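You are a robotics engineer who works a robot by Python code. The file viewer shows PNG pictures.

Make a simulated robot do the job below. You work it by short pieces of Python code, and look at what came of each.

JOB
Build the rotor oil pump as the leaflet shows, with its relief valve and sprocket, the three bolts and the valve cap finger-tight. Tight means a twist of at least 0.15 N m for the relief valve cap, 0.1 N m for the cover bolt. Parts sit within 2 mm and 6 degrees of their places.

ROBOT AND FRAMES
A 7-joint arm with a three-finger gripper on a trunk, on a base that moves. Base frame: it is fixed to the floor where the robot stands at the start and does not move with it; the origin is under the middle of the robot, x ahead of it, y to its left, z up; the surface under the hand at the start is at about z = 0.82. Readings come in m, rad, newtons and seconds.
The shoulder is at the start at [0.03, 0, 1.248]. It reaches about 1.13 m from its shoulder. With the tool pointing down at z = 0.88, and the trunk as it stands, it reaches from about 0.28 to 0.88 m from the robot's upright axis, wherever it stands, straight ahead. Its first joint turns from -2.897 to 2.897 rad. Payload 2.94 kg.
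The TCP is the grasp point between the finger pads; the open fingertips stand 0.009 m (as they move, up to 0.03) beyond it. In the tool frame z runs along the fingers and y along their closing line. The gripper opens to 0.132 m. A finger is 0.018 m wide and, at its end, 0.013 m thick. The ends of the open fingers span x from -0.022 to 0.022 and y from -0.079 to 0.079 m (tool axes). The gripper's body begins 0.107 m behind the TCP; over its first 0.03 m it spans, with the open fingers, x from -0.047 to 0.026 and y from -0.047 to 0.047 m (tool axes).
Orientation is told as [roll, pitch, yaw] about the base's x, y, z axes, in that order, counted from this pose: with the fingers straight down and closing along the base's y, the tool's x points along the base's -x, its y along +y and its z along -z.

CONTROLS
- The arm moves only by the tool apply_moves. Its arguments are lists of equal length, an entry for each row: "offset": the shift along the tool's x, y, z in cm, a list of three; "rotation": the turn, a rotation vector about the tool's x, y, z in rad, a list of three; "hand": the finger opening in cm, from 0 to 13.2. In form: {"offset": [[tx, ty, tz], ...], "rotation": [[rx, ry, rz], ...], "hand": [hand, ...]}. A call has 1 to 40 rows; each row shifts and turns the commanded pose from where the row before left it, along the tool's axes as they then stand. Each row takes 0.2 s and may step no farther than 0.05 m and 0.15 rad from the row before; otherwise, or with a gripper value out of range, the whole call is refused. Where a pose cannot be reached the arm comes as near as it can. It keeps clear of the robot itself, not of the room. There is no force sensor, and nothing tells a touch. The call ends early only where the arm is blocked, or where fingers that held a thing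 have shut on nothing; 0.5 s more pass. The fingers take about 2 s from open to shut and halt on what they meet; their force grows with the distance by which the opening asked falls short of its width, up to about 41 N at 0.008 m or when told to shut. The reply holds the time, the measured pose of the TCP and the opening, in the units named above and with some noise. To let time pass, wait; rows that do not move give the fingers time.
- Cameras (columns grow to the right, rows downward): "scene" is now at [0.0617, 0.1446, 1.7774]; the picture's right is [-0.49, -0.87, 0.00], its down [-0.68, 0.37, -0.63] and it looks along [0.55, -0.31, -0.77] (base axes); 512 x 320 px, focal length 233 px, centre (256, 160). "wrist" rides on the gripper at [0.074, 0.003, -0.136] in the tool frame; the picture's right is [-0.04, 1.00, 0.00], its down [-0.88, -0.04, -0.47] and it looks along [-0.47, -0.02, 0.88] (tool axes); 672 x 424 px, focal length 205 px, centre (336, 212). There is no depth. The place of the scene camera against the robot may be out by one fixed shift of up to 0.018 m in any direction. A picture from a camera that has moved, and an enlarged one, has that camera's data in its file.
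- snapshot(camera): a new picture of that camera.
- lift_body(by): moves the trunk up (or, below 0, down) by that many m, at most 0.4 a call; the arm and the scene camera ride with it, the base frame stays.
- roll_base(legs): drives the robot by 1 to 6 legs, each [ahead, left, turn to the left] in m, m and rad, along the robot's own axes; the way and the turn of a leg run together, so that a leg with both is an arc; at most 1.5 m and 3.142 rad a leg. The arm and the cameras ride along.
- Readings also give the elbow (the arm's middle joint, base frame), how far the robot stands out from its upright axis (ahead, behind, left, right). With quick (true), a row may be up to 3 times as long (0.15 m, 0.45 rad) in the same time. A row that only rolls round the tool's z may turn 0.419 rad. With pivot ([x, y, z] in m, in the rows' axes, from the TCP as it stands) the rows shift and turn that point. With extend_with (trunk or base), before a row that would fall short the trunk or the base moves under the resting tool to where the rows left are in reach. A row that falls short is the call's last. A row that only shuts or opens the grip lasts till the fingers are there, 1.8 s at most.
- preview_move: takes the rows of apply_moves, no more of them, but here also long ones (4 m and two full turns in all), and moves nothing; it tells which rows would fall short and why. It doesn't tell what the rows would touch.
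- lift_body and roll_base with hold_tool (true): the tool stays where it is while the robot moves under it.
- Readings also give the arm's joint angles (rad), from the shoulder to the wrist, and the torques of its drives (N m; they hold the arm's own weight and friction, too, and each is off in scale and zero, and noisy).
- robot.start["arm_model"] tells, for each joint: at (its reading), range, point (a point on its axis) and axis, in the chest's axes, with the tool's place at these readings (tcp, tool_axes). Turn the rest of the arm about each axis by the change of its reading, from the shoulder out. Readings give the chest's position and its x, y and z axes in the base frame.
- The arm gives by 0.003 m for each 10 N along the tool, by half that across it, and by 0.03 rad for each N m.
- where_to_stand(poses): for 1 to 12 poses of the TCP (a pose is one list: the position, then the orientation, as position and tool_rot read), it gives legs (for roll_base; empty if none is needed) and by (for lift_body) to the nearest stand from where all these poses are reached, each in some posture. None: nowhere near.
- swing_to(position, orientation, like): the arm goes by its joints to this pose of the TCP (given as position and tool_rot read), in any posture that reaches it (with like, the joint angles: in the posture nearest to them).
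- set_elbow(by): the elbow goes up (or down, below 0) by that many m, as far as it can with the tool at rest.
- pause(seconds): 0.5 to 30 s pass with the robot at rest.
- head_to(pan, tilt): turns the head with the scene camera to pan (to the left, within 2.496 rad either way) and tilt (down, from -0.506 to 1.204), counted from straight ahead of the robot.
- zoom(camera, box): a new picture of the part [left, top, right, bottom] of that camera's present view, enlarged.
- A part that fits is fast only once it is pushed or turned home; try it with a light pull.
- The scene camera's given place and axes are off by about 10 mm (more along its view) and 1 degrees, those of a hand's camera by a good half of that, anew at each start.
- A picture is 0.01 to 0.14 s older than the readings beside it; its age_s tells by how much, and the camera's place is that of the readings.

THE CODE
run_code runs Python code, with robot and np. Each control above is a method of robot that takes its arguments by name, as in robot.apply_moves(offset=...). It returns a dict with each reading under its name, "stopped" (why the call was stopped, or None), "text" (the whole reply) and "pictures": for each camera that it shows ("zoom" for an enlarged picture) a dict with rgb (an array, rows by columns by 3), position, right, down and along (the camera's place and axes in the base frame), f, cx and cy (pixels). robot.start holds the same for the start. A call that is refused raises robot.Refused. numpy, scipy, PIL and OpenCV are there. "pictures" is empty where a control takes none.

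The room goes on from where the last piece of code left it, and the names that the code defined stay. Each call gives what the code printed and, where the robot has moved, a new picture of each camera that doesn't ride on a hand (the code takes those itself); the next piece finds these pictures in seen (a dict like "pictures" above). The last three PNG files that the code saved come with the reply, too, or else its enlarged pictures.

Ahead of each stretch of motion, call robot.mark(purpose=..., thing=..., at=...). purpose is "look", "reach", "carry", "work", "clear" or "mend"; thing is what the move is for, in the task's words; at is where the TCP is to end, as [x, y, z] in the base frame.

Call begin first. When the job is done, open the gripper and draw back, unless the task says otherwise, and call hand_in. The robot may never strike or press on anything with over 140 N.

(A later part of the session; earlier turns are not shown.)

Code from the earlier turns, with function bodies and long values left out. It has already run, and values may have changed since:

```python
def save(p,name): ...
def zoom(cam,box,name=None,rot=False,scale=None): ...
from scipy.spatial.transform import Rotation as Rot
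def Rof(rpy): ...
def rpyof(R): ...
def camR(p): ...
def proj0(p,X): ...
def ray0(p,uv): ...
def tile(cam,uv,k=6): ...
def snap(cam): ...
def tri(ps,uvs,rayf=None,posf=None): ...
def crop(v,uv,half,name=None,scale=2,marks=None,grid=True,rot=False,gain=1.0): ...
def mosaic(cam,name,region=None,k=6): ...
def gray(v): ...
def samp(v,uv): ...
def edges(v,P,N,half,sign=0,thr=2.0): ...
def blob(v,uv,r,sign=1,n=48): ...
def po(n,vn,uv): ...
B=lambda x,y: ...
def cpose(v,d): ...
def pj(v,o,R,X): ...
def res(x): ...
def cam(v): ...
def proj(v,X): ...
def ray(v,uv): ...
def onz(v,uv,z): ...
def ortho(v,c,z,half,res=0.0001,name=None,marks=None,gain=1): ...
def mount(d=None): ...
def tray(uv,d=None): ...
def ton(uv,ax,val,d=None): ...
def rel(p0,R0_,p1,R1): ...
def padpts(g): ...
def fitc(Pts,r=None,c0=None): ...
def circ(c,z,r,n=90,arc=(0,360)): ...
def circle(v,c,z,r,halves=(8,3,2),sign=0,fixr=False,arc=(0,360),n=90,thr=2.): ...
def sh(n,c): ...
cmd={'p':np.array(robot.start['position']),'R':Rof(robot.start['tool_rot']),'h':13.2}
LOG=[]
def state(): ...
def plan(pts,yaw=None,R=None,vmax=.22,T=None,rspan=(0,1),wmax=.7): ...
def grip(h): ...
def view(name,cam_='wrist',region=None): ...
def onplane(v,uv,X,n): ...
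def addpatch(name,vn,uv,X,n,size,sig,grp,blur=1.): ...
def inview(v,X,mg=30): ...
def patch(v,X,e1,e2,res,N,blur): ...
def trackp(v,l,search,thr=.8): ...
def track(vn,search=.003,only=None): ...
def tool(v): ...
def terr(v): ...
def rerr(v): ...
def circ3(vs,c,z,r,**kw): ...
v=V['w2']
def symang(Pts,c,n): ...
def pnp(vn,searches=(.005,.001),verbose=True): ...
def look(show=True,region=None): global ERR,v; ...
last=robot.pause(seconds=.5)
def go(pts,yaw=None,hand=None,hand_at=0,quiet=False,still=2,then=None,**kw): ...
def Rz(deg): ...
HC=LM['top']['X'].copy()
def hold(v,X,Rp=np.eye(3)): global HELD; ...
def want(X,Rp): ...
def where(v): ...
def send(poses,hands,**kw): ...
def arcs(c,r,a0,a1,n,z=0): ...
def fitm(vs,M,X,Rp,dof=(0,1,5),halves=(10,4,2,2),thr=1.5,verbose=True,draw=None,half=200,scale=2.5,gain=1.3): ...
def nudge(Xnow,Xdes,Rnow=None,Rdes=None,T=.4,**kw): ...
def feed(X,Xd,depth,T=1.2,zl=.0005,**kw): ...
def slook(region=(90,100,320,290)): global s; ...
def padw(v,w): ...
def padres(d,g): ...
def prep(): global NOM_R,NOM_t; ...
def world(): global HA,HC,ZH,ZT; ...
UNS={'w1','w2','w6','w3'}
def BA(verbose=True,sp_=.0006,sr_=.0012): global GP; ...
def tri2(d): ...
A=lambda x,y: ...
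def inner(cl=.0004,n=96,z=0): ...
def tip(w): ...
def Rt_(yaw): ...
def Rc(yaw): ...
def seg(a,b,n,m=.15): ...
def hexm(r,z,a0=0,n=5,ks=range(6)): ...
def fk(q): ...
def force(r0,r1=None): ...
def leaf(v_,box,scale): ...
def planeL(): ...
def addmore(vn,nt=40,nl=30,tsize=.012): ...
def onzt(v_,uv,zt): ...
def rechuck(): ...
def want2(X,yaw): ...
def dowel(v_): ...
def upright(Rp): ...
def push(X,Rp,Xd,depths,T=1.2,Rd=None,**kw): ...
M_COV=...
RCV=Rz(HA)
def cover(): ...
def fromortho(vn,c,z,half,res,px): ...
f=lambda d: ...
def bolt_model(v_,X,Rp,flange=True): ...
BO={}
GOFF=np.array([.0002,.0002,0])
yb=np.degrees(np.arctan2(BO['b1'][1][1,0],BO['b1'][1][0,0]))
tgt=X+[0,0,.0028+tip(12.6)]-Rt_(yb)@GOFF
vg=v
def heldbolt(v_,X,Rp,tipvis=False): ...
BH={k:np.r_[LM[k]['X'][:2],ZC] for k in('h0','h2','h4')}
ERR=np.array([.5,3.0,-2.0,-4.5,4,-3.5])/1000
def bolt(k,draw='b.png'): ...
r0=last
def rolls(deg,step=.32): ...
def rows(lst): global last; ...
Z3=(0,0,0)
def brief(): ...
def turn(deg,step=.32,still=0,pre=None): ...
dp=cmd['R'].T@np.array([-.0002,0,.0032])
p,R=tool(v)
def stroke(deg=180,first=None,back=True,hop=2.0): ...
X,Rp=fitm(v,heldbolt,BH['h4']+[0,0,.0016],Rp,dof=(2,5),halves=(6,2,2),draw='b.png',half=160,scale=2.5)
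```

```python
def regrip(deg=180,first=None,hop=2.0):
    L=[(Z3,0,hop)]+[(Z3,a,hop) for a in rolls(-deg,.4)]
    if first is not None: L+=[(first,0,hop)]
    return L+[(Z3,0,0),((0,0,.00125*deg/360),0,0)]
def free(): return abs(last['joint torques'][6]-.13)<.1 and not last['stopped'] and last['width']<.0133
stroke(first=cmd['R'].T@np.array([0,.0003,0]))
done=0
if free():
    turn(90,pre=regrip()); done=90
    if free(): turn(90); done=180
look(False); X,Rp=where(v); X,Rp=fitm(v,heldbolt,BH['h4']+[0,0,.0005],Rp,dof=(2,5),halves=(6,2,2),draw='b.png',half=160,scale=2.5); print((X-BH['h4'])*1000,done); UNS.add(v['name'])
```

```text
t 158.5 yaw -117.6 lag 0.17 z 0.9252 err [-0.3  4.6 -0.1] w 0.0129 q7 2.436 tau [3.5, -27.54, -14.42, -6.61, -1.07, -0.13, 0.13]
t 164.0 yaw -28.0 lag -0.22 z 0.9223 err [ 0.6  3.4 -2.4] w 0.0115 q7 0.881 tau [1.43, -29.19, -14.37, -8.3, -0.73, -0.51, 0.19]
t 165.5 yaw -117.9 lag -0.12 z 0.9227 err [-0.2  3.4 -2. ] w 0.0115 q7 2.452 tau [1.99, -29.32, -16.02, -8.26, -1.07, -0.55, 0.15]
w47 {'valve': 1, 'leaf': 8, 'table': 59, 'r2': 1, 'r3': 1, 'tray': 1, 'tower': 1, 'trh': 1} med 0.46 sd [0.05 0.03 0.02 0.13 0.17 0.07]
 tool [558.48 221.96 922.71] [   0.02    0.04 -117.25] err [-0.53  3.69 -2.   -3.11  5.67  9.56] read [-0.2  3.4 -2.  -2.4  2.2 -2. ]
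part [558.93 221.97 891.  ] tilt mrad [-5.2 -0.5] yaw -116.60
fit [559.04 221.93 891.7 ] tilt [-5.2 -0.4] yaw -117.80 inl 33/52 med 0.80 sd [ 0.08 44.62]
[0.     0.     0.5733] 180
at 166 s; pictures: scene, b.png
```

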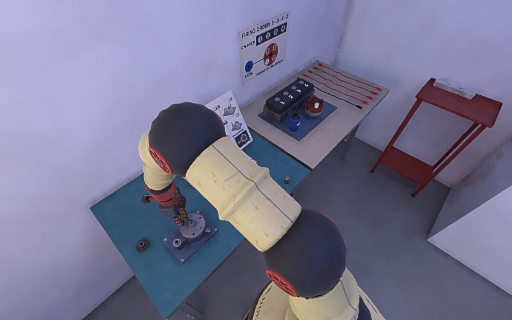

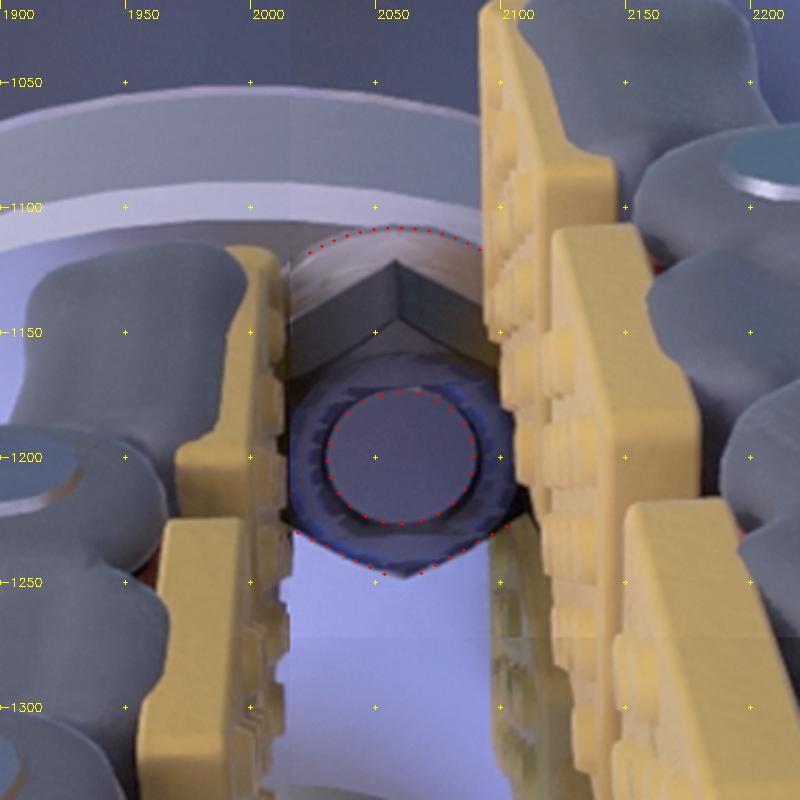

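```python
turn(90,pre=regrip(first=cmd['R'].T@np.array([0,.0003,.0006]))); done=90
while free() and done<180: turn(30); done+=30
look(False); X,Rp=where(v); X,Rp=fitm(v,heldbolt,BH['h4']+[0,0,.0],Rp,dof=(2,5),halves=(6,2,2),draw='b.png',half=160,scale=2.5); print((X-BH['h4'])*1000,done); UNS.add(v['name'])
```

```text
t 171.3 yaw -27.6 lag 0.18 z 0.9225 err [-0.5  3.5 -2.2] w 0.0129 q7 0.867 tau [1.67, -26.61, -14.8, -6.83, -0.83, 0.0, 0.06]
t 172.2 yaw -57.9 lag -0.07 z 0.9224 err [-0.2  3.8 -2.3] w 0.0129 q7 1.391 tau [3.39, -27.44, -14.24, -6.74, -1.07, -0.19, 0.19]
t 173.2 yaw -87.4 lag 0.42 z 0.9231 err [-0.4  4.1 -1.6] w 0.0129 q7 1.904 tau [3.3, -28.47, -14.93, -6.87, -1.38, -0.06, 0.1]
t 174.1 yaw -117.6 lag 0.17 z 0.923 err [-0.1  4.1 -1.7] w 0.0129 q7 2.436 tau [3.38, -27.9, -15.06, -7.16, -1.26, 0.21, 0.19]
w48 {'valve': 1, 'leaf': 8, 'table': 63, 'r2': 1, 'r3': 1, 'tray': 1, 'tower': 1, 'trh': 1} med 0.41 sd [0.05 0.03 0.03 0.13 0.19 0.07]
 tool [559.18 222.2  923.54] [  -0.07    0.46 -116.96] err [ 0.18  4.23 -1.13  3.93  3.68 14.64] read [-0.1  4.1 -1.7  4.3  2.1  3. ]
part [559.69 222.43 891.84] tilt mrad [-7.1 -7.6] yaw -116.31
fit [559.04 221.93 890.93] tilt [-7.3 -7.4] yaw -118.11 inl 32/52 med 0.85 sd [ 0.07 23.41]
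[ 0.      0.     -0.1981] 180
at 174 s; pictures: scene, b.png
```

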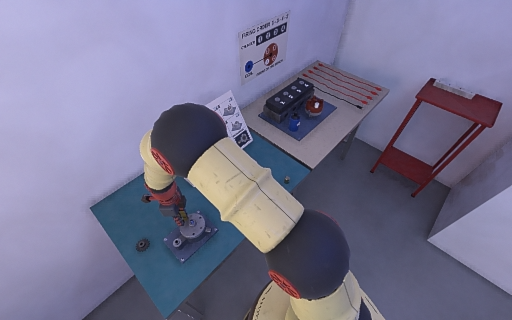

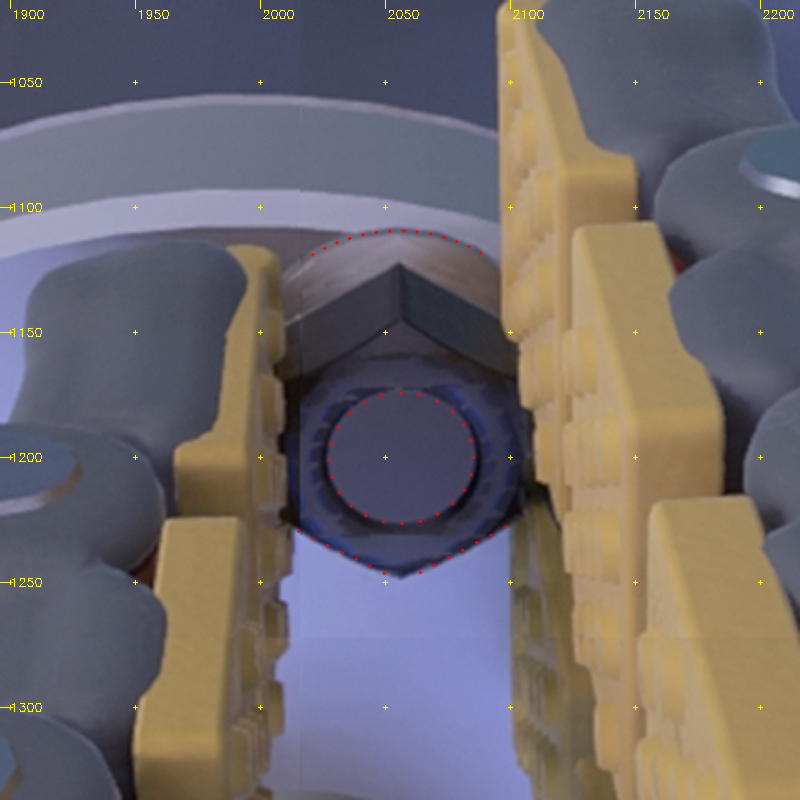

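```python
turn(24,pre=[(cmd['R'].T@np.array([-.0002,.0008,0]),0,0)],still=1)
for l in LOG[-16:]: print(l['r']['joint angles'],l['r']['joint torques'][0],np.round(l['p']*1000,1),l['r']['position'],l['r']['chest axes'][2],l['r']['robot x, y, heading'])
```

```text
t 175.4 yaw -141.5 lag 0.34 z 0.9228 err [-0.4  3.3 -1.9] w 0.0116 q7 2.857 tau [1.46, -28.61, -15.04, -6.85, -0.3, -0.18, 0.34]
[-0.394, 0.489, 0.522, 1.58, 0.0, 0.545, -0.693] 0.88 [558.6 218.6 923. ] [0.5583, 0.2212, 0.9289] [0.0032, 0.0024, 1.0] [0.0019, -0.0003, -0.003]
[-0.396, 0.497, 0.503, 1.595, -0.002, 0.541, 0.881] 0.2 [558.6 218.6 926. ] [0.5588, 0.2218, 0.926] [0.0038, 0.0024, 1.0] [0.0019, -0.0003, -0.003]
[-0.396, 0.496, 0.51, 1.588, 0.002, 0.545, 2.449] 0.16 [558.6 218.6 926. ] [0.5585, 0.2223, 0.9271] [0.0041, 0.0025, 1.0] [0.0019, -0.0003, -0.003]
[-0.398, 0.492, 0.497, 1.611, -0.003, 0.525, -0.688] -0.41 [558.4 218.6 929.2] [0.5581, 0.2219, 0.9276] [0.005, 0.0028, 1.0] [0.0019, -0.0003, -0.003]
[-0.394, 0.49, 0.517, 1.588, 0.005, 0.538, 2.45] 2.88 [559.  218.6 927.8] [0.5585, 0.2223, 0.9254] [0.0044, 0.0035, 1.0] [0.0019, -0.0003, -0.003]
[-0.394, 0.475, 0.548, 1.566, 0.002, 0.548, 2.45] 1.88 [559.  218.6 927.2] [0.5585, 0.2224, 0.9258] [0.0043, 0.0031, 1.0] [0.0019, -0.0003, -0.003]
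[-0.396, 0.489, 0.524, 1.581, 0.002, 0.543, 2.452] 0.61 [559.  218.6 926.6] [0.5586, 0.2224, 0.9252] [0.0047, 0.0029, 1.0] [0.0019, -0.0003, -0.003]
[-0.393, 0.482, 0.538, 1.576, 0.01, 0.538, 2.436] 3.4 [559.  218.6 926. ] [0.5585, 0.2225, 0.9255] [0.0046, 0.0038, 1.0] [0.0019, -0.0003, -0.003]
[-0.393, 0.485, 0.531, 1.581, 0.012, 0.532, 2.436] 3.5 [559.  218.3 925.3] [0.5587, 0.2229, 0.9252] [0.0044, 0.0037, 1.0] [0.0019, -0.0003, -0.003]
[-0.394, 0.504, 0.503, 1.595, -0.002, 0.532, 0.881] 1.43 [559.  218.3 924.7] [0.5596, 0.2217, 0.9223] [0.0043, 0.0032, 1.0] [0.0019, -0.0003, -0.003]
[-0.394, 0.499, 0.511, 1.592, 0.002, 0.532, 2.452] 1.99 [559.  218.3 924.7] [0.5588, 0.2217, 0.9227] [0.0046, 0.0033, 1.0] [0.0019, -0.0003, -0.003]
[-0.394, 0.482, 0.539, 1.576, 0.01, 0.536, 0.867] 1.67 [559.  218.  924.7] [0.5585, 0.2215, 0.9225] [0.0044, 0.0032, 1.0] [0.0019, -0.0003, -0.003]
[-0.393, 0.482, 0.541, 1.573, 0.012, 0.538, 1.391] 3.39 [559.  218.  924.7] [0.5588, 0.2218, 0.9224] [0.0043, 0.0037, 1.0] [0.0019, -0.0003, -0.003]
[-0.391, 0.478, 0.545, 1.574, 0.014, 0.532, 1.904] 3.3 [559.  218.  924.7] [0.5586, 0.2221, 0.9231] [0.0046, 0.0039, 1.0] [0.0019, -0.0003, -0.003]
[-0.393, 0.478, 0.546, 1.571, 0.012, 0.536, 2.436] 3.38 [559.  218.  924.7] [0.5589, 0.2221, 0.923] [0.0046, 0.0037, 1.0] [0.0019, -0.0003, -0.003]
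[-0.394, 0.494, 0.511, 1.597, 0.007, 0.525, 2.857] 1.46 [558.8 218.8 924.7] [0.5584, 0.2221, 0.9228] [0.0049, 0.0034, 1.0] [0.0019, -0.0003, -0.003]
at 175 s; pictures: scene
```

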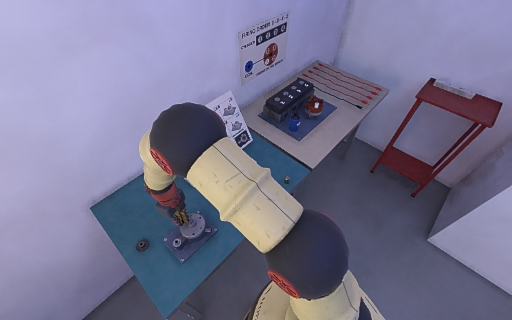

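```python
def rows(lst):
    # (offset m in BASE axes, roll about tool z (+ = clockwise from above), hand)
    global last
    p,R=cmd['p'].copy(),cmd['R'].copy(); O=[]
    for o,a,h in lst: O.append((R.T@np.array(o,float)*100).tolist()); p=p+np.array(o,float); R=R@Rot.from_rotvec([0,0,a]).as_matrix()
    r=robot.apply_moves(offset=O,rotation=[[0.,0.,float(a)] for o,a,h in lst],hand=[float(h) for o,a,h in lst])
    cmd.update(p=p,R=R,h=lst[-1][2]); last=r; LOG.append(dict(p=p.copy(),R=R.copy(),h=cmd['h'],r={k:x for k,x in r.items() if k!='pictures'}))
    if r['stopped']: cmd.update(p=np.array(r['position']),R=Rof(r['tool_rot'])); print('STOPPED',r['stopped'])
    return r
t7=np.array([l['r']['joint torques'][6] for l in LOG[:-1]]); print('baseline',np.median(t7),1.48*np.median(abs(t7-np.median(t7))))
turn(6,still=1)
look(False); UNS.add(v['name']); crop(v,(2050,1180),(150,110),'b.png',4,gain=1.5); X,Rp=where(v); fitm(v,heldbolt,BH['h4'],Rp,dof=(2,5),halves=(6,2,2))
```

```text
baseline 0.13 0.044399999999999995
t 176.2 yaw -147.1 lag 0.66 z 0.9228 err [-0.2  3.5 -1.9] w 0.0119 q7 2.957 tau [1.96, -27.52, -14.96, -6.67, -0.27, 0.29, 0.4]
w49 {'valve': 1, 'table': 74, 'r2': 1, 'r3': 1, 'leaf': 1, 'tower': 1, 'trh': 1} med 0.44 sd [0.07 0.03 0.03 0.1  0.22 0.08]
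 tool [558.78 222.45 923.4 ] [  -0.11    0.37 -146.52] err [-0.02  3.68 -1.27  1.37  1.89 22.32] read [-0.2  3.5 -1.9  0.4  1.7 11.6]
part [559.3  222.39 891.7 ] tilt mrad [-8.2 -2.8] yaw -145.87
fit [559.04 221.93 890.88] tilt [-7.9 -3.7] yaw -139.73 inl 31/52 med 0.72 sd [ 0.06 14.81]
at 176 s; pictures: scene, b.png
```

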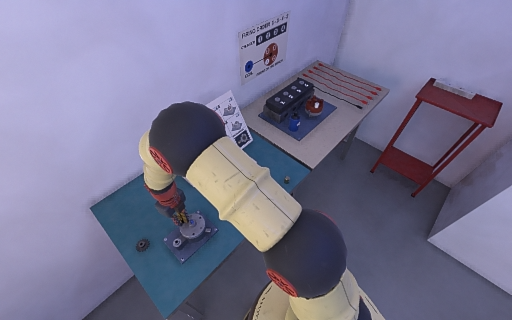

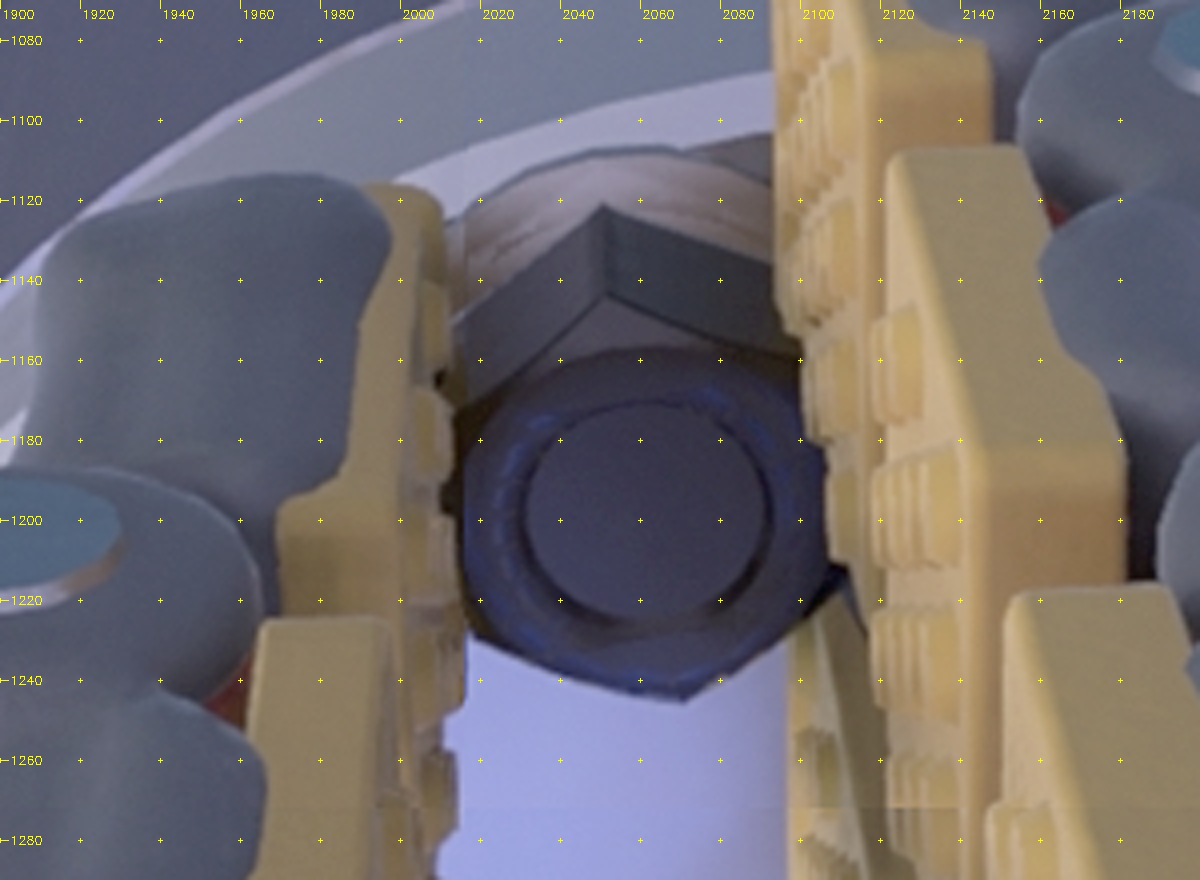

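```python
robot.mark(purpose='clear',thing='cover bolt',at=[*cmd['p'][:2],.97])
rows([((0,0.0005,.0005),-.1,0),(Z3,0,2.2)]); brief()
def tobolt(b):
    global ERR,yb,tgt,X,Rp
    ERR=np.array([.8,1.8,-1.0,-3.2,.4,-2.1])/1000
    yb=18.3; tgt=BO[b][0]+[0,0,.0028+tip(12.6)]-Rt_(yb)@GOFF
    robot.mark(purpose='reach',thing='cover bolt',at=tgt.tolist()); p=tgt-ERR[:3]
    go([[*cmd['p'][:2],1.0],[*p[:2],.95],p+[0,0,.006]],R=Rc(yb),hand=2.2,vmax=.2,rspan=(.1,.93),still=3,wmax=.745); look()
    X,Rp=fitm(v,bolt_model,*BO[b],halves=(4,2,2),draw='b.png',half=150,scale=3); p,R=tool(v); print(R.T@(X-p)*1000)
def plan(pts,yaw=None,R=None,vmax=.22,T=None,rspan=(0,1),wmax=.7):
    pts=np.vstack([cmd['p'],np.array(pts,float).reshape(-1,3)])
    R1=R if R is not None else (cmd['R'] if yaw is None else Rof([0,0,np.radians(yaw)]))
    path=[pts[0]]
    for i in range(1,len(pts)-1):
        a,b,c=pts[i-1:i+2]; la,lc=np.linalg.norm(a-b),np.linalg.norm(c-b); rr=min(la/2,lc/2,.05)
        s,e=b+(a-b)*rr/la,b+(c-b)*rr/lc
        path+=[(1-t)**2*s+2*t*(1-t)*b+t*t*e for t in np.linspace(0,1,12)]
    path=np.array(path+[pts[-1]]); L=np.r_[0,np.cumsum(np.linalg.norm(np.diff(path,axis=0),axis=1)+1e-12)]
    rv=Rot.from_matrix(cmd['R'].T@R1).as_rotvec()
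    T=T or max(L[-1]/vmax*1.5,.6); n=int(np.ceil(T/.2-1e-9))
    uu=np.linspace(0,1,200); u0,u1=np.interp(rspan,3*uu**2-2*uu**3,uu)
    while True:
        u=np.arange(1,n+1)/n; s=3*u**2-2*u**3
        w=np.minimum(1,np.minimum(uu,1-uu)/.12+1e-6); a=np.interp((u-u0)/(u1-u0),uu,np.cumsum(w)/w.sum())
        if np.diff(np.r_[0,a]).max()*np.linalg.norm(rv)<=wmax*.2 and np.diff(np.r_[0,s]).max()*L[-1]<.049: break
        n+=1
    return [(np.array([np.interp(si*L[-1],L,path[:,k]) for k in range(3)]),cmd['R']@Rot.from_rotvec(rv*ai).as_matrix()) for si,ai in zip(s,a)],s
GOFF=np.array([.0002,.0004,0])
if last['width']>.018: tobolt('b2')
```

```text
t 177.0 yaw -142.3 lag -0.20 z 0.9239 err [ 0.4  4.5 -1.3] w 0.0216 q7 2.869 tau [-0.57, -28.32, -14.45, -6.46, -0.06, -0.01, 0.17]
t 185.1 stopped None pos [0.7225, -0.137, 0.8925] err mm [1.1492 4.1396 0.5789] rot [0.0, 0.001, 0.32] cmd [ 0.0029 -0.0014  0.3215] w 0.0216 
  q [0.199, 0.82, 0.386, 1.185, 0.002, 0.742, -0.52] tau [-0.41, -34.91, -16.42, -8.24, -0.06, 0.08, 0.13] chest [0.0088, -0.0001, 1.247]
w50 {'leaf': 22, 'table': 40, 'tray': 4, 'trh': 1} med 0.44 sd [0.05 0.03 0.05 0.1  0.22 0.11]
 tool [ 722.87 -139.35  892.54] [-0.02 -0.02 18.39] err [ 1.52  1.79  0.62 -3.39 -0.08 -0.58] read [ 1.1  4.1  0.6 -3.5  1.3 -1.5]
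fit [ 721.81 -139.02  853.27] tilt [0. 0.] yaw 17.63 inl 32/41 med 0.38 sd [ 0.04  0.03 15.33]
[ 0.9191  0.663  39.2733]
at 185 s; pictures: scene, a.png, b.png
```

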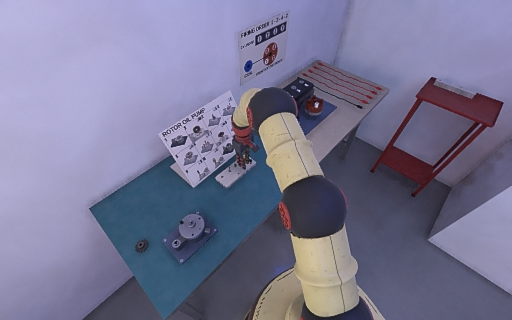

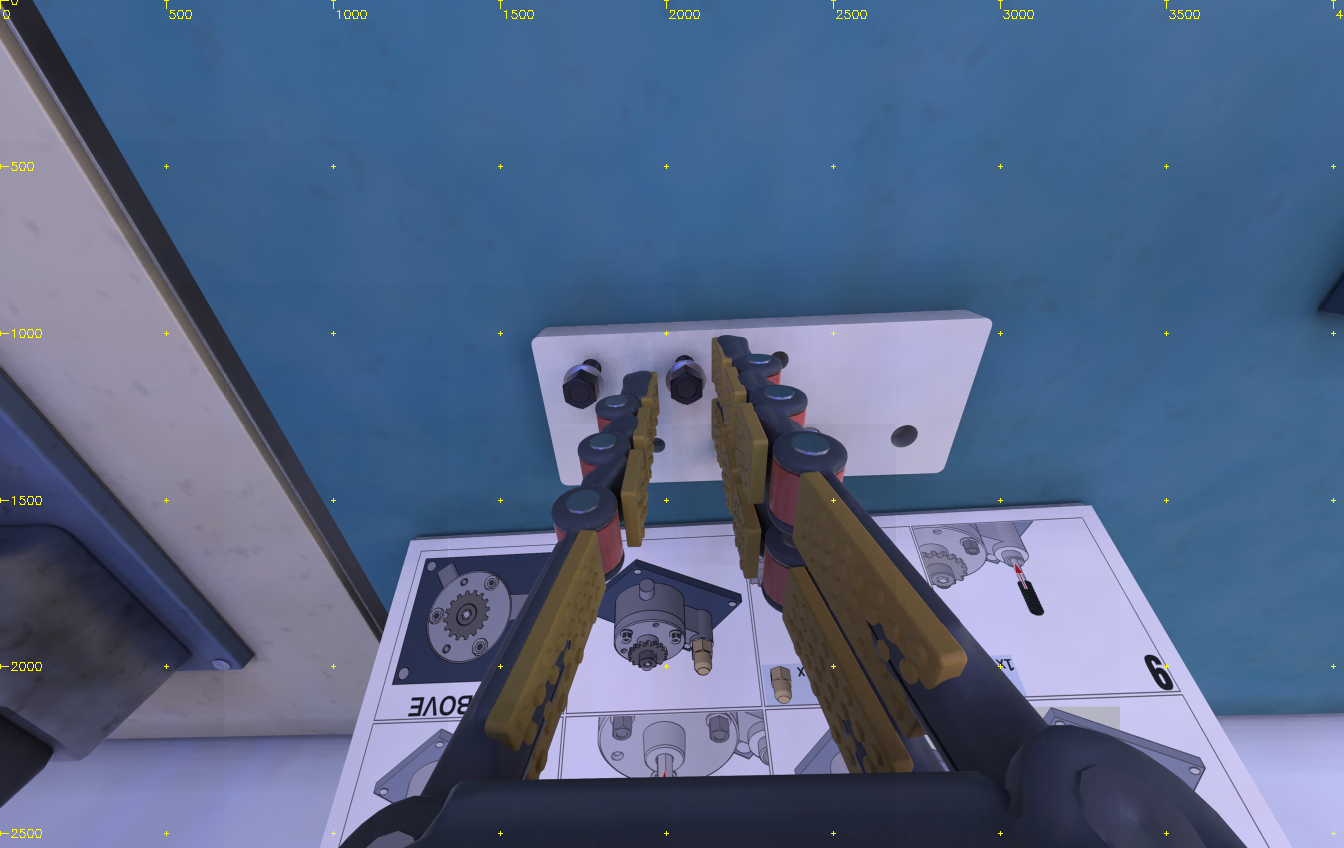

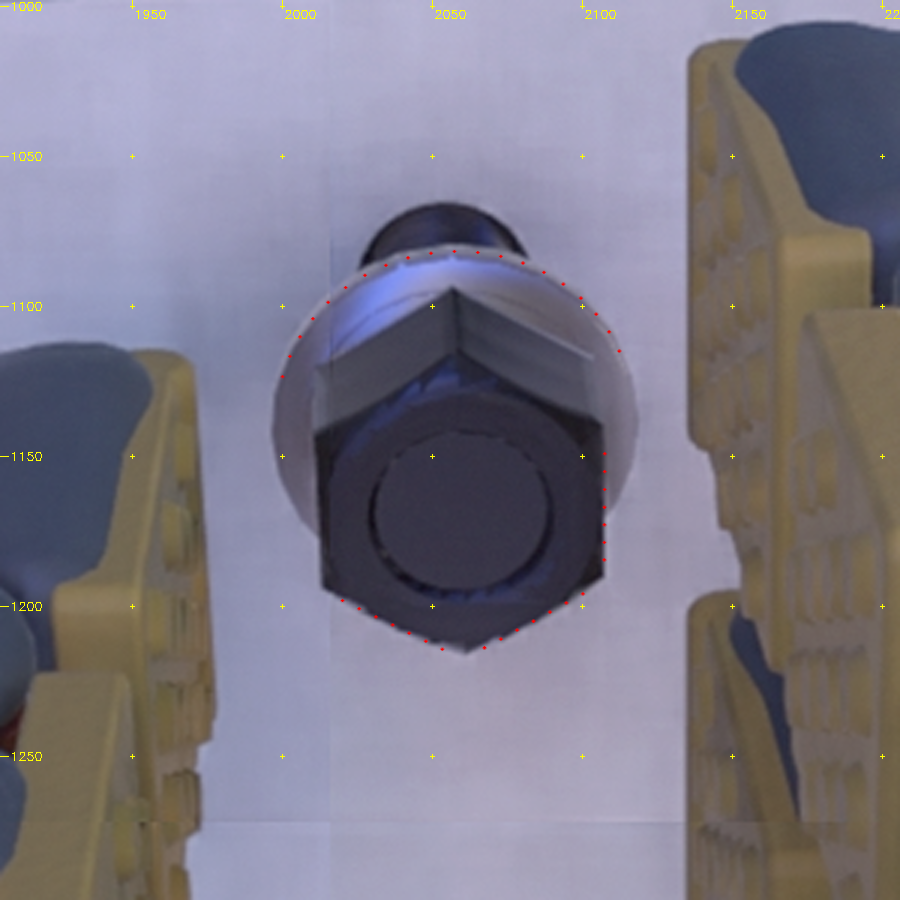

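```python
def takebolt(k,yaw,err):
    global ERR,X,Rp,vg
    X[2]=.853; tgt=X+[0,0,.0028+tip(12.6)]-Rt_(yb)@GOFF
    go(tgt-ERR[:3]+[.0002,-.0003,.0002],T=.6,then=0,still=1); look(False); vg=v
    X,Rp=fitm(v,heldbolt,X,Rp,halves=(6,2,2),draw='c.png',half=120,scale=3); hold(v,X,Rp)
    if not .011<last['width']<.0132: return
    ERR=np.array(err)/1000; p,R=want2(BH[k]+[0,0,.0345],yaw)
    robot.mark(purpose='carry',thing='cover bolt',at=(BH[k]+[0,0,.0365]).tolist())
    go([[*cmd['p'][:2],.99],[*p[:2],1.0],p],R=R,vmax=.15,rspan=(.1,.93),still=3,wmax=.745); look(); X,Rp=where(v)
    X1,R1=fitm(v,lambda *a:heldbolt(*a,True),X,Rp,dof=(0,1,3,4,5),halves=(4,2,2),draw='b.png',half=160,scale=3); print((X1-R1[:,2]*.03-BH[k])*1000)
    fitm(v,M_COV,HC,RCV,halves=(5,2,2))
takebolt('h0',177,[.5,4.2,-1.0,-4,2,0])
```

```text
t 187.3 stopped None pos [0.7202, -0.1388, 0.8838] err mm [-0.6038  2.6246 -0.433 ] rot [0.0, 0.002, 0.32] cmd [ 0.0029 -0.0014  0.3215] w 0.0129 
  q [0.201, 0.831, 0.389, 1.182, 0.002, 0.733, -0.522] tau [-0.53, -35.5, -16.44, -8.22, 0.12, 0.12, 0.15] chest [0.0088, 0.0, 1.247]
w51 {'leaf': 18, 'table': 42, 'tray': 4, 'trh': 1} med 0.43 sd [0.05 0.03 0.04 0.09 0.19 0.11]
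 tool [ 721.55 -138.69  885.29] [ 0.03  0.05 18.38] err [ 0.74  2.73  1.06 -2.97  1.35 -0.72] read [-0.6  2.6 -0.4 -3.8  2.3 -1.5]
fit [ 722.17 -138.55  853.  ] tilt [0. 0.] yaw 17.70 inl 32/52 med 0.89 sd [ 0.03  0.03 18.94]
held at [-0.67 -0.08 32.29] axis [    0.8     0.5 -1000. ]
t 195.4 stopped None pos [0.4932, 0.1979, 0.9576] err mm [-0.2302  2.0199 -1.3242] rot [-0.003, 0.002, 3.089] cmd [-0.0041  0.0018  3.0892] w 0.0129 
  q [-0.401, 0.29, 0.595, 1.756, 0.002, 0.494, -2.688] tau [-0.33, -23.68, -13.97, -6.2, 0.18, 0.04, 0.13] chest [0.0056, 0.0039, 1.2464]
w52 {'valve': 1, 'table': 42, 'r1': 1, 'r2': 1, 'r3': 1, 'tower': 1} med 0.47 sd [0.09 0.07 0.04 0.2  0.36 0.12]
 tool [494.08 199.03 957.43] [ -0.08   0.05 176.94] err [ 0.65  3.15 -1.49 -2.62  1.   -1.02] read [-0.2  2.  -1.3 -1.1 -0.2 -0.2]
part [493.45 199.19 925.14] tilt mrad [-0.2 -1.9] yaw 176.26
fit [493.51 199.25 925.14] tilt [-8.1 -7.3] yaw 176.83 inl 40/66 med 0.53 sd [ 0.03  0.03  1.65  1.35 17.62]
[ 0.4883 -0.7214  4.0089]
fit [532.32 191.54 875.13] tilt [0. 0.] yaw -71.70 inl 85/114 med 0.25 sd [0.02 0.02 0.46]
at 195 s; pictures: scene, c.png, a.png, b.png
```

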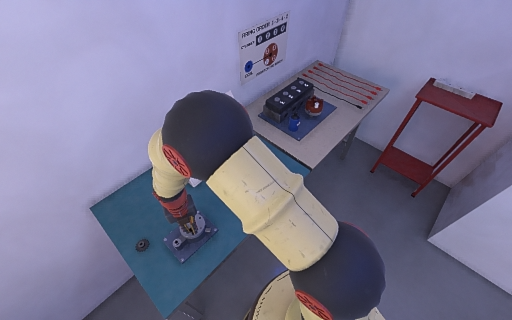

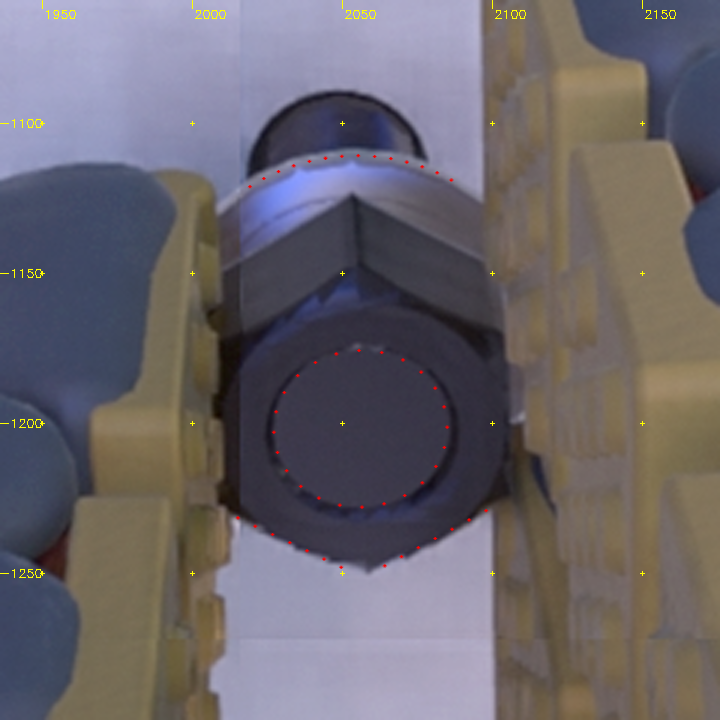

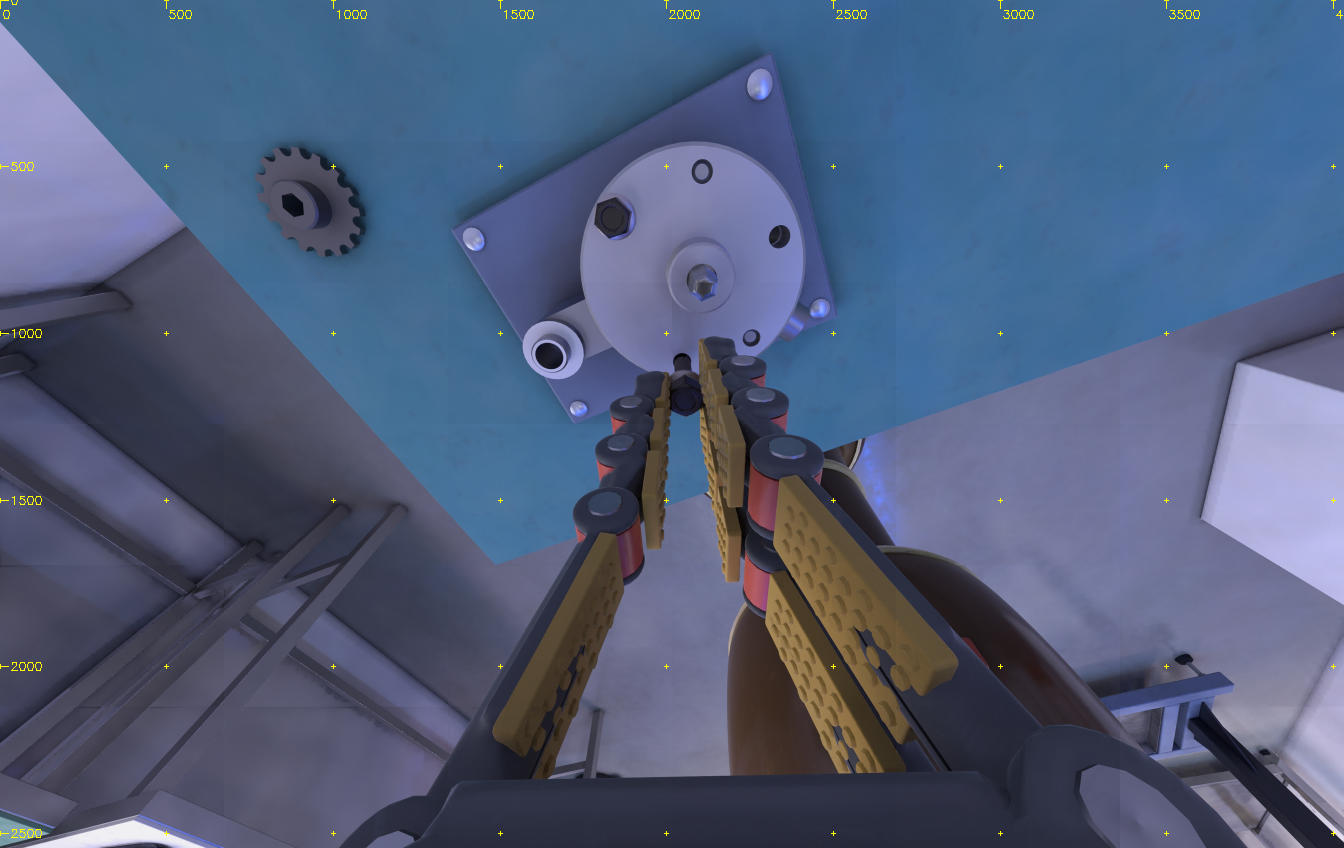

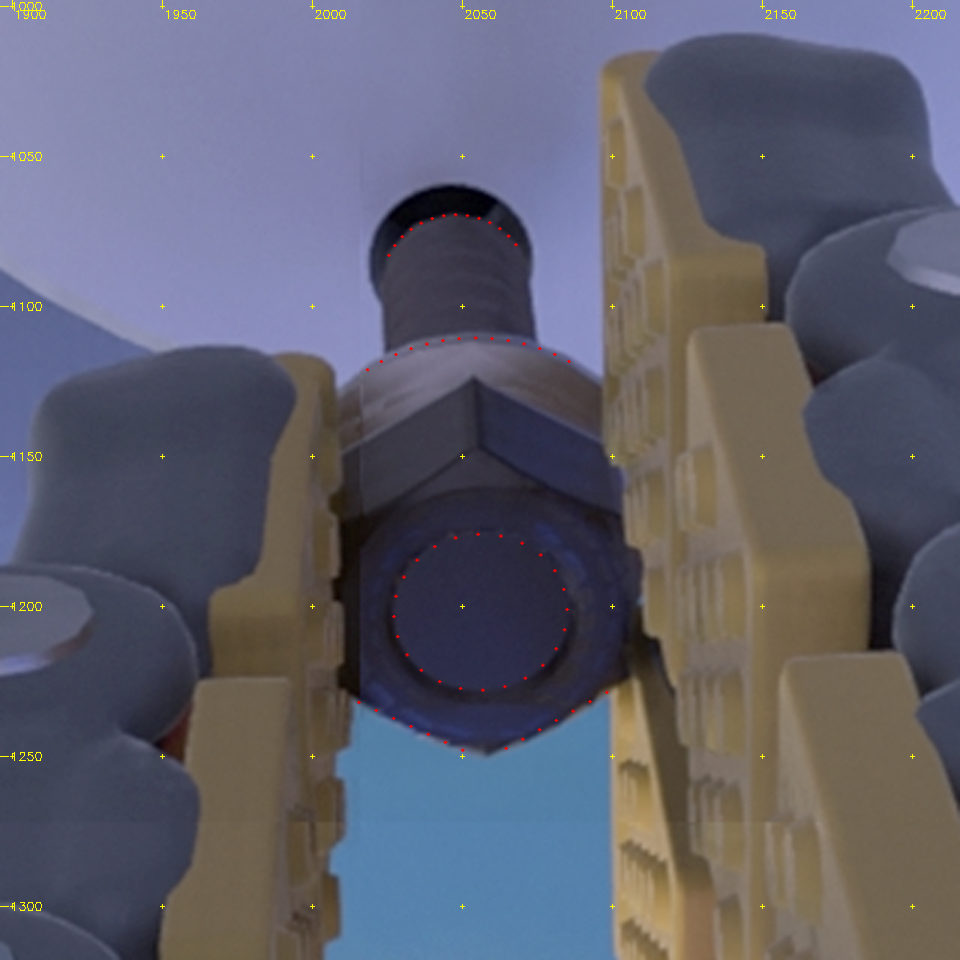

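```python
def lower(k):
    global r0,X,Rp
    r0=last; e0=last['position'][2]-cmd['p'][2]
    push(X,Rp,BH[k]+[-.0001,-.0003,.03],[-.002,.004,.019],T=1.8,still=0); F=force(r0)
    if F[2]<3 and last['position'][2]-cmd['p'][2]-e0<.002:
        go(cmd['p']-[0,0,.009],T=.8,still=1); force(r0)
    look(False); X,Rp=bolt(k)
lower('h0')
```

```text
t 197.5 stopped None pos [0.4946, 0.1996, 0.9348] err mm [ 1.4424  2.9559 -1.1172] rot [-0.003, 0.002, 3.089] cmd [-0.0022  0.0017  3.0892] w 0.0129 
  q [-0.403, 0.328, 0.614, 1.738, 0.002, 0.454, -2.686] tau [-0.31, -24.18, -13.62, -5.68, -0.02, 0.05, 0.13] chest [0.0057, 0.0039, 1.2464]
force [-0.1  0.7  0.2] tau7 0.00
t 198.5 stopped None pos [0.4937, 0.1997, 0.9281] err mm [0.5424 3.0559 1.1828] rot [-0.001, 0.002, 3.089] cmd [-0.0022  0.0017  3.0892] w 0.0129 
  q [-0.405, 0.342, 0.618, 1.73, 0.003, 0.447, -2.686] tau [0.56, -20.83, -12.25, -5.06, -0.32, 0.08, 0.16] chest [0.0042, 0.0028, 1.2462]
force [-1.   2.5  4.6] tau7 0.03
w53 {'valve': 1, 'table': 37, 'r0': 1, 'r2': 1, 'r3': 1, 'tower': 1} med 0.41 sd [0.07 0.05 0.03 0.14 0.31 0.1 ]
 tool [493.75 200.12 928.13] [ -0.04   0.05 177.  ] err [ 0.59  3.48  1.22 -1.38  0.96  0.05] read [ 0.5  3.1  1.2 -1.2 -0.2 -0.2]
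part [493.11 200.26 895.84] tilt mrad [-0.  -1.2] yaw 176.32
fit [493.05 200.24 895.84] tilt [-0.  -1.2] yaw 177.53 inl 38/52 med 0.47 sd [ 0.03  0.03 27.96]
flange rel [-0.1573  0.062   4.7099]
at 199 s; pictures: scene, b.png
```

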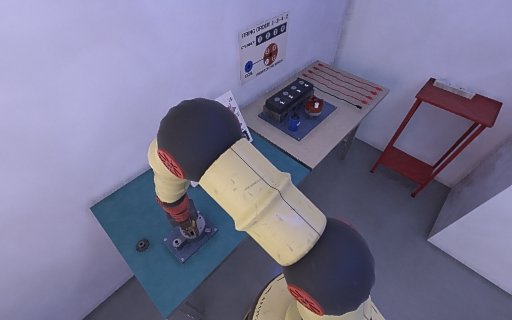

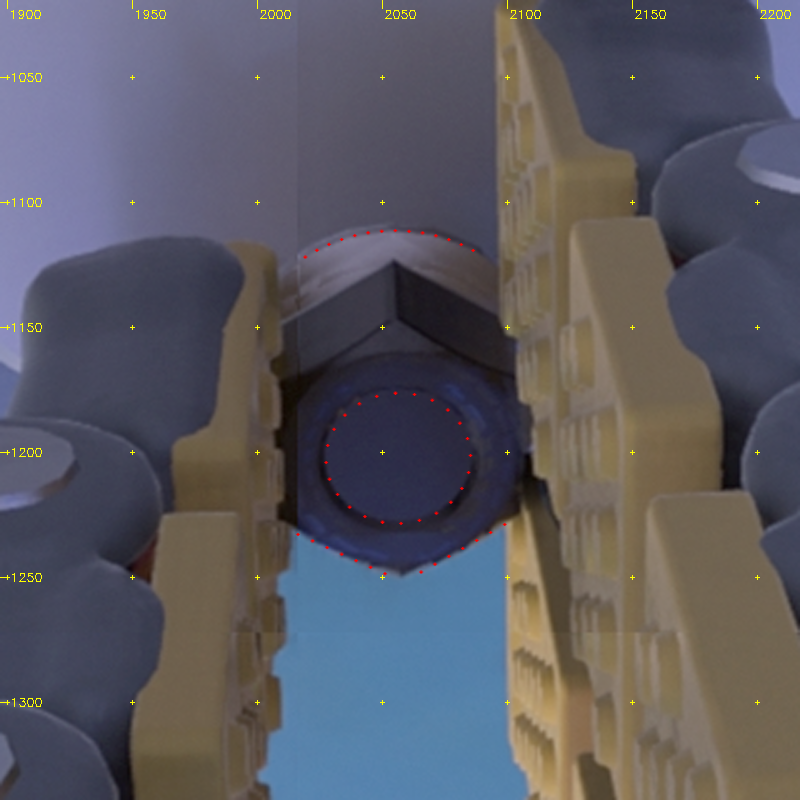

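```python
def regrip(deg=180,first=None,hop=2.0,pre=None,gain=None):
    L=([(pre,0,0)] if pre is not None else [])+[(Z3,0,hop)]+[(Z3,a,hop) for a in rolls(-deg,.4)]
    if first is not None: L+=[(first,0,hop)]
    return L+[(Z3,0,0),((0,0,-.00125*(gain or deg)/360),0,0)]
def side():
    F=force(r0); d=np.clip(F[:2]*.00012,-.0005,.0005); return np.r_[d,0] if np.hypot(*F[:2])>2.5 else None
def height(k,z):
    look(False); UNS.add(v['name']); X,Rp=where(v); X,Rp=fitm(v,heldbolt,BH[k]+[0,0,z],Rp,dof=(2,5),halves=(6,2,2),draw='b.png',half=160,scale=2.5); print('flange',(X-BH[k])[2]*1000); return (X-BH[k])[2]
robot.mark(purpose='work',thing='cover bolt',at=(BH['h0']+[0,0,.0317]).tolist())
turn(180,.36,still=1,pre=[((-.0005,.0004,-.0004),0,0)]); force(r0)
h=height('h0',.0041)
if tool(v)[0][2]<.92813-.0004:
    turn(180,.36,pre=regrip(pre=(0,0,.0018)))
    for i in range(6):
        d=side()
        if not free(): break
        turn(180,.36,pre=regrip(pre=d))
    height('h0',0)
```

```text
t 201.1 yaw -2.7 lag 0.31 z 0.928 err [-1.1  2.4  1.5] w 0.0129 q7 0.452 tau [1.38, -21.9, -13.37, -6.8, -0.65, -0.74, 0.2]
force [-4.2  3.2  5. ] tau7 0.07
w54 {'valve': 1, 'leaf': 13, 'table': 109, 'r0': 1, 'r1': 1, 'r3': 1, 'tray': 3, 'tower': 1, 'trh': 1} med 0.36 sd [0.03 0.03 0.03 0.09 0.09 0.06]
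 tool [492.76 200.26 927.48] [-0.14 -0.01 -2.15] err [ 0.1   3.22  0.96 -4.58  1.78 14.84] read [-1.1  2.4  1.5 -4.   2.9  5.4]
part [493.43 200.08 895.19] tilt mrad [-0.8  3.1] yaw -2.83
fit [493.27 200.2  895.55] tilt [-0.7  3.1] yaw -4.87 inl 33/52 med 0.78 sd [ 0.07 25.26]
flange 4.422112865629768
t 208.0 yaw -3.1 lag -0.09 z 0.926 err [ 0.1  3.2 -1.7] w 0.0129 q7 0.459 tau [0.59, -25.1, -12.12, -7.16, -0.08, -0.09, 0.13]
force [-1.2  1.5  1.7] tau7 0.00
t 214.4 yaw -3.2 lag -0.15 z 0.9238 err [ 1.1  3.  -3.3] w 0.0115 q7 0.461 tau [0.11, -25.5, -14.17, -5.2, -0.25, 0.59, 0.16]
force [ 1.1  2.6 -3.6] tau7 0.03
t 221.2 yaw -3.3 lag -0.27 z 0.9233 err [ 0.5  3.1 -3.1] w 0.0129 q7 0.459 tau [0.86, -25.0, -14.05, -5.32, -0.57, 0.68, 0.12]
force [ 0.5  4.4 -3.4] tau7 -0.01
t 227.7 yaw -3.2 lag -0.21 z 0.9247 err [-0.5  2.7 -1.1] w 0.0129 q7 0.469 tau [0.37, -24.29, -15.11, -7.31, -0.08, -0.47, 0.15]
force [-2.2  0.8 -0.3] tau7 0.02
t 234.7 yaw -2.8 lag 0.19 z 0.9243 err [-0.2  1.9 -0.9] w 0.0117 q7 0.466 tau [-1.5, -26.83, -16.6, -7.96, 0.26, -0.17, 0.12]
force [ 0.  -1.7 -5.5] tau7 -0.01
t 241.2 yaw -3.0 lag 0.02 z 0.9238 err [-0.5  2.6 -0.8] w 0.0129 q7 0.468 tau [-1.04, -24.64, -15.73, -8.86, 0.59, -1.19, 0.13]
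force [-2.9 -3.6  1. ] tau7 0.00
t 247.5 yaw -2.9 lag 0.08 z 0.924 err [-0.   3.7  0.1] w 0.0118 q7 0.456 tau [-1.56, -24.98, -14.71, -6.65, 0.33, -0.02, 0.17]
w55 {'valve': 1, 'leaf': 12, 'table': 109, 'r0': 1, 'r1': 1, 'r3': 1, 'tray': 3, 'tower': 1, 'trh': 1} med 0.41 sd [0.03 0.03 0.03 0.09 0.09 0.06]
 tool [493.49 199.72 923.42] [-0.04  0.11 -2.38] err [ 0.98  2.3  -0.53 -2.6   3.68 10.78] read [-0.   3.7  0.1 -2.   2.8  1.4]
part [494.1  199.59 891.12] tilt mrad [1.1 1.1] yaw -3.06
fit [493.27 200.2  891.09] tilt [1.1 1.1] yaw -4.56 inl 29/52 med 0.85 sd [ 0.06 25.75]
flange -0.04140799171603593
at 248 s; pictures: scene, b.png
```

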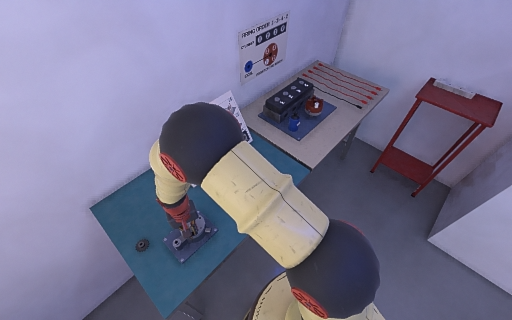

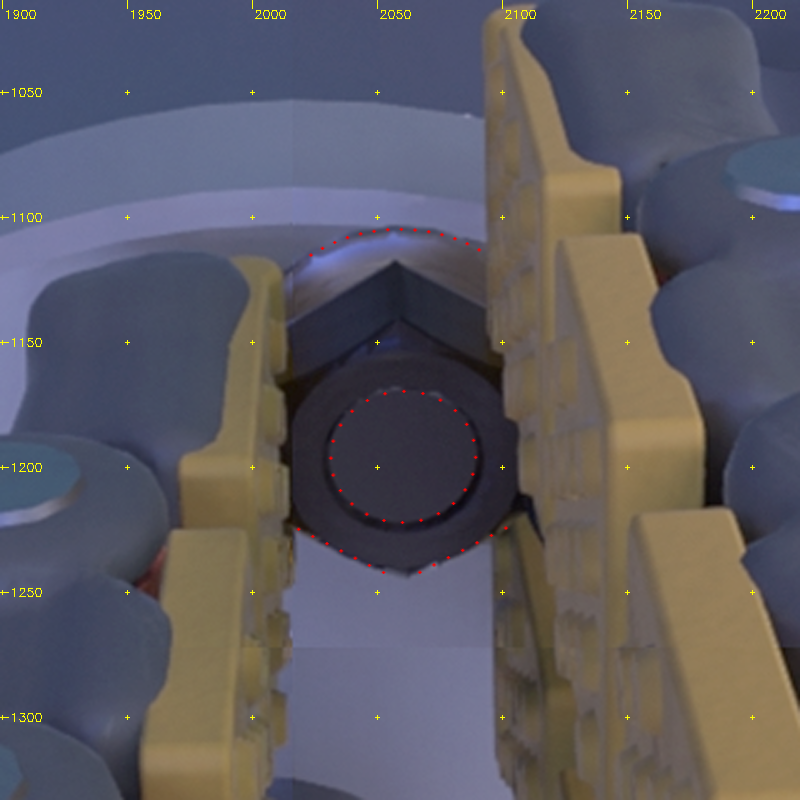

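```python
turn(28,.2,still=1,pre=[((0,-.0003,0),0,0)])
if last['joint torques'][6]<.36: turn(5,still=1)
height('h0',0)
```

```text
t 248.8 yaw -30.0 lag 1.03 z 0.924 err [-0.5  4.1  0.1] w 0.0118 q7 0.929 tau [0.68, -25.32, -15.59, -7.63, 0.55, -0.51, 0.47]
w56 {'valve': 1, 'leaf': 10, 'table': 102, 'r0': 1, 'r1': 1, 'r3': 1, 'tower': 1, 'trh': 1} med 0.39 sd [0.02 0.03 0.04 0.09 0.11 0.07]
 tool [492.99 199.66 923.44] [ -0.02   0.07 -28.77] err [ 0.48  2.54 -0.5  -1.72  2.98 38.99] read [-0.5  4.1  0.1 -5.4  6.  18.1]
part [493.5  199.28 891.15] tilt mrad [0.7 0.5] yaw -29.45
fit [493.27 200.2  891.07] tilt [0.7 0.5] yaw -25.94 inl 29/52 med 0.80 sd [ 0.06 20.63]
flange -0.05995437773287371
at 249 s; pictures: scene, b.png
```

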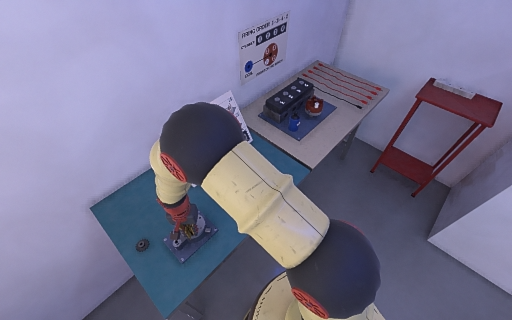

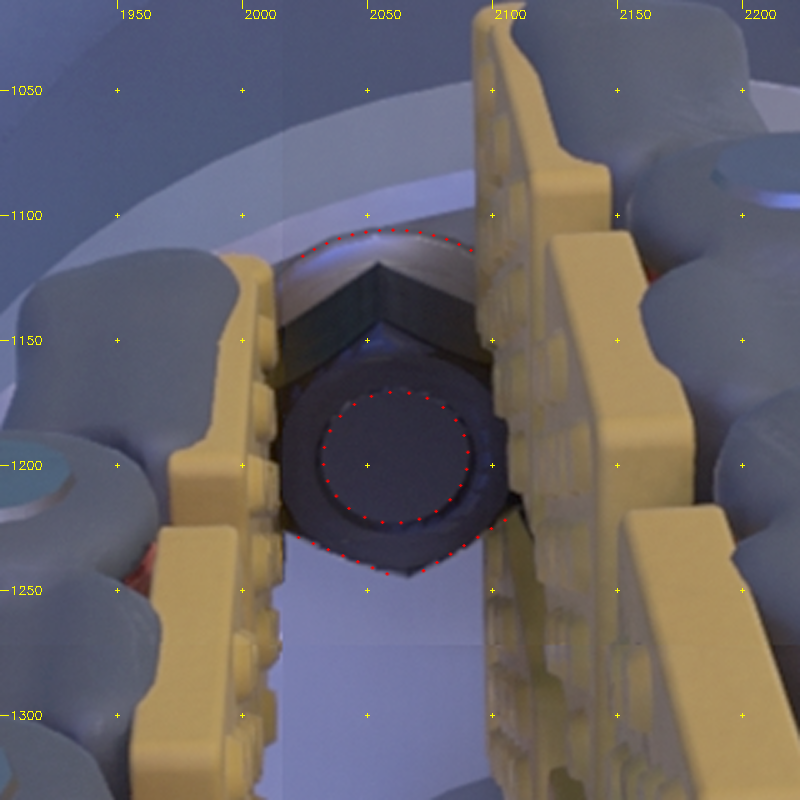

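```python
robot.mark(purpose='clear',thing='cover bolt',at=[*cmd['p'][:2],.97])
rows([((0,0,.0005),-.08,0),(Z3,0,2.1)]); brief()
GOFF=np.array([-.0064,0,0])
if last['width']>.018:
    ERR=np.array([.9,2.2,.7,-3.2,.6,-.7])/1000
    yb=18.1; tgt=BO['b3'][0]+[0,0,.0028+tip(12.6)]-Rt_(yb)@GOFF
    robot.mark(purpose='reach',thing='cover bolt',at=tgt.tolist()); p=tgt-ERR[:3]
    go([[*cmd['p'][:2],1.015],[*p[:2],.95],p+[0,0,.006]],R=Rc(yb),vmax=.2,rspan=(.12,.9),still=3); look()
    X,Rp=fitm(v,bolt_model,*BO['b3'],halves=(4,2,2),draw='b.png',half=150,scale=3); p,R=tool(v); print(R.T@(X-p)*1000)
```

```text
t 250.5 yaw -26.5 lag -0.05 z 0.9243 err [-0.2  4.4 -0.1] w 0.0209 q7 0.873 tau [-0.38, -24.43, -13.98, -5.71, 0.03, 0.04, 0.16]
t 256.2 stopped None pos [0.731, -0.1813, 0.8902] err mm [2.3104 3.6352 0.2193] rot [0.003, -0.003, 0.319] cmd [ 0.0029 -0.0016  0.3166] w 0.0209 
  q [0.258, 0.841, 0.433, 1.075, 0.007, 0.787, -0.579] tau [-0.46, -35.9, -16.66, -8.61, 0.0, 0.13, 0.17] chest [0.0082, -0.0007, 1.2461]
w57 {'leaf': 17, 'table': 33, 'tray': 3, 'trh': 1} med 0.44 sd [0.06 0.03 0.04 0.12 0.22 0.13]
 tool [ 730.54 -182.79  889.03] [ 0.15 -0.16 18.22] err [ 1.85  2.14 -0.95  0.11 -1.27  1.39] read [ 2.3  3.6  0.2  0.6 -1.3  2.4]
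fit [ 735.68 -180.73  853.03] tilt [0. 0.] yaw 17.88 inl 34/48 med 0.50 sd [ 0.05  0.02 12.08]
[-5.4279  0.2552 36.0178]
at 256 s; pictures: scene, a.png, b.png
```

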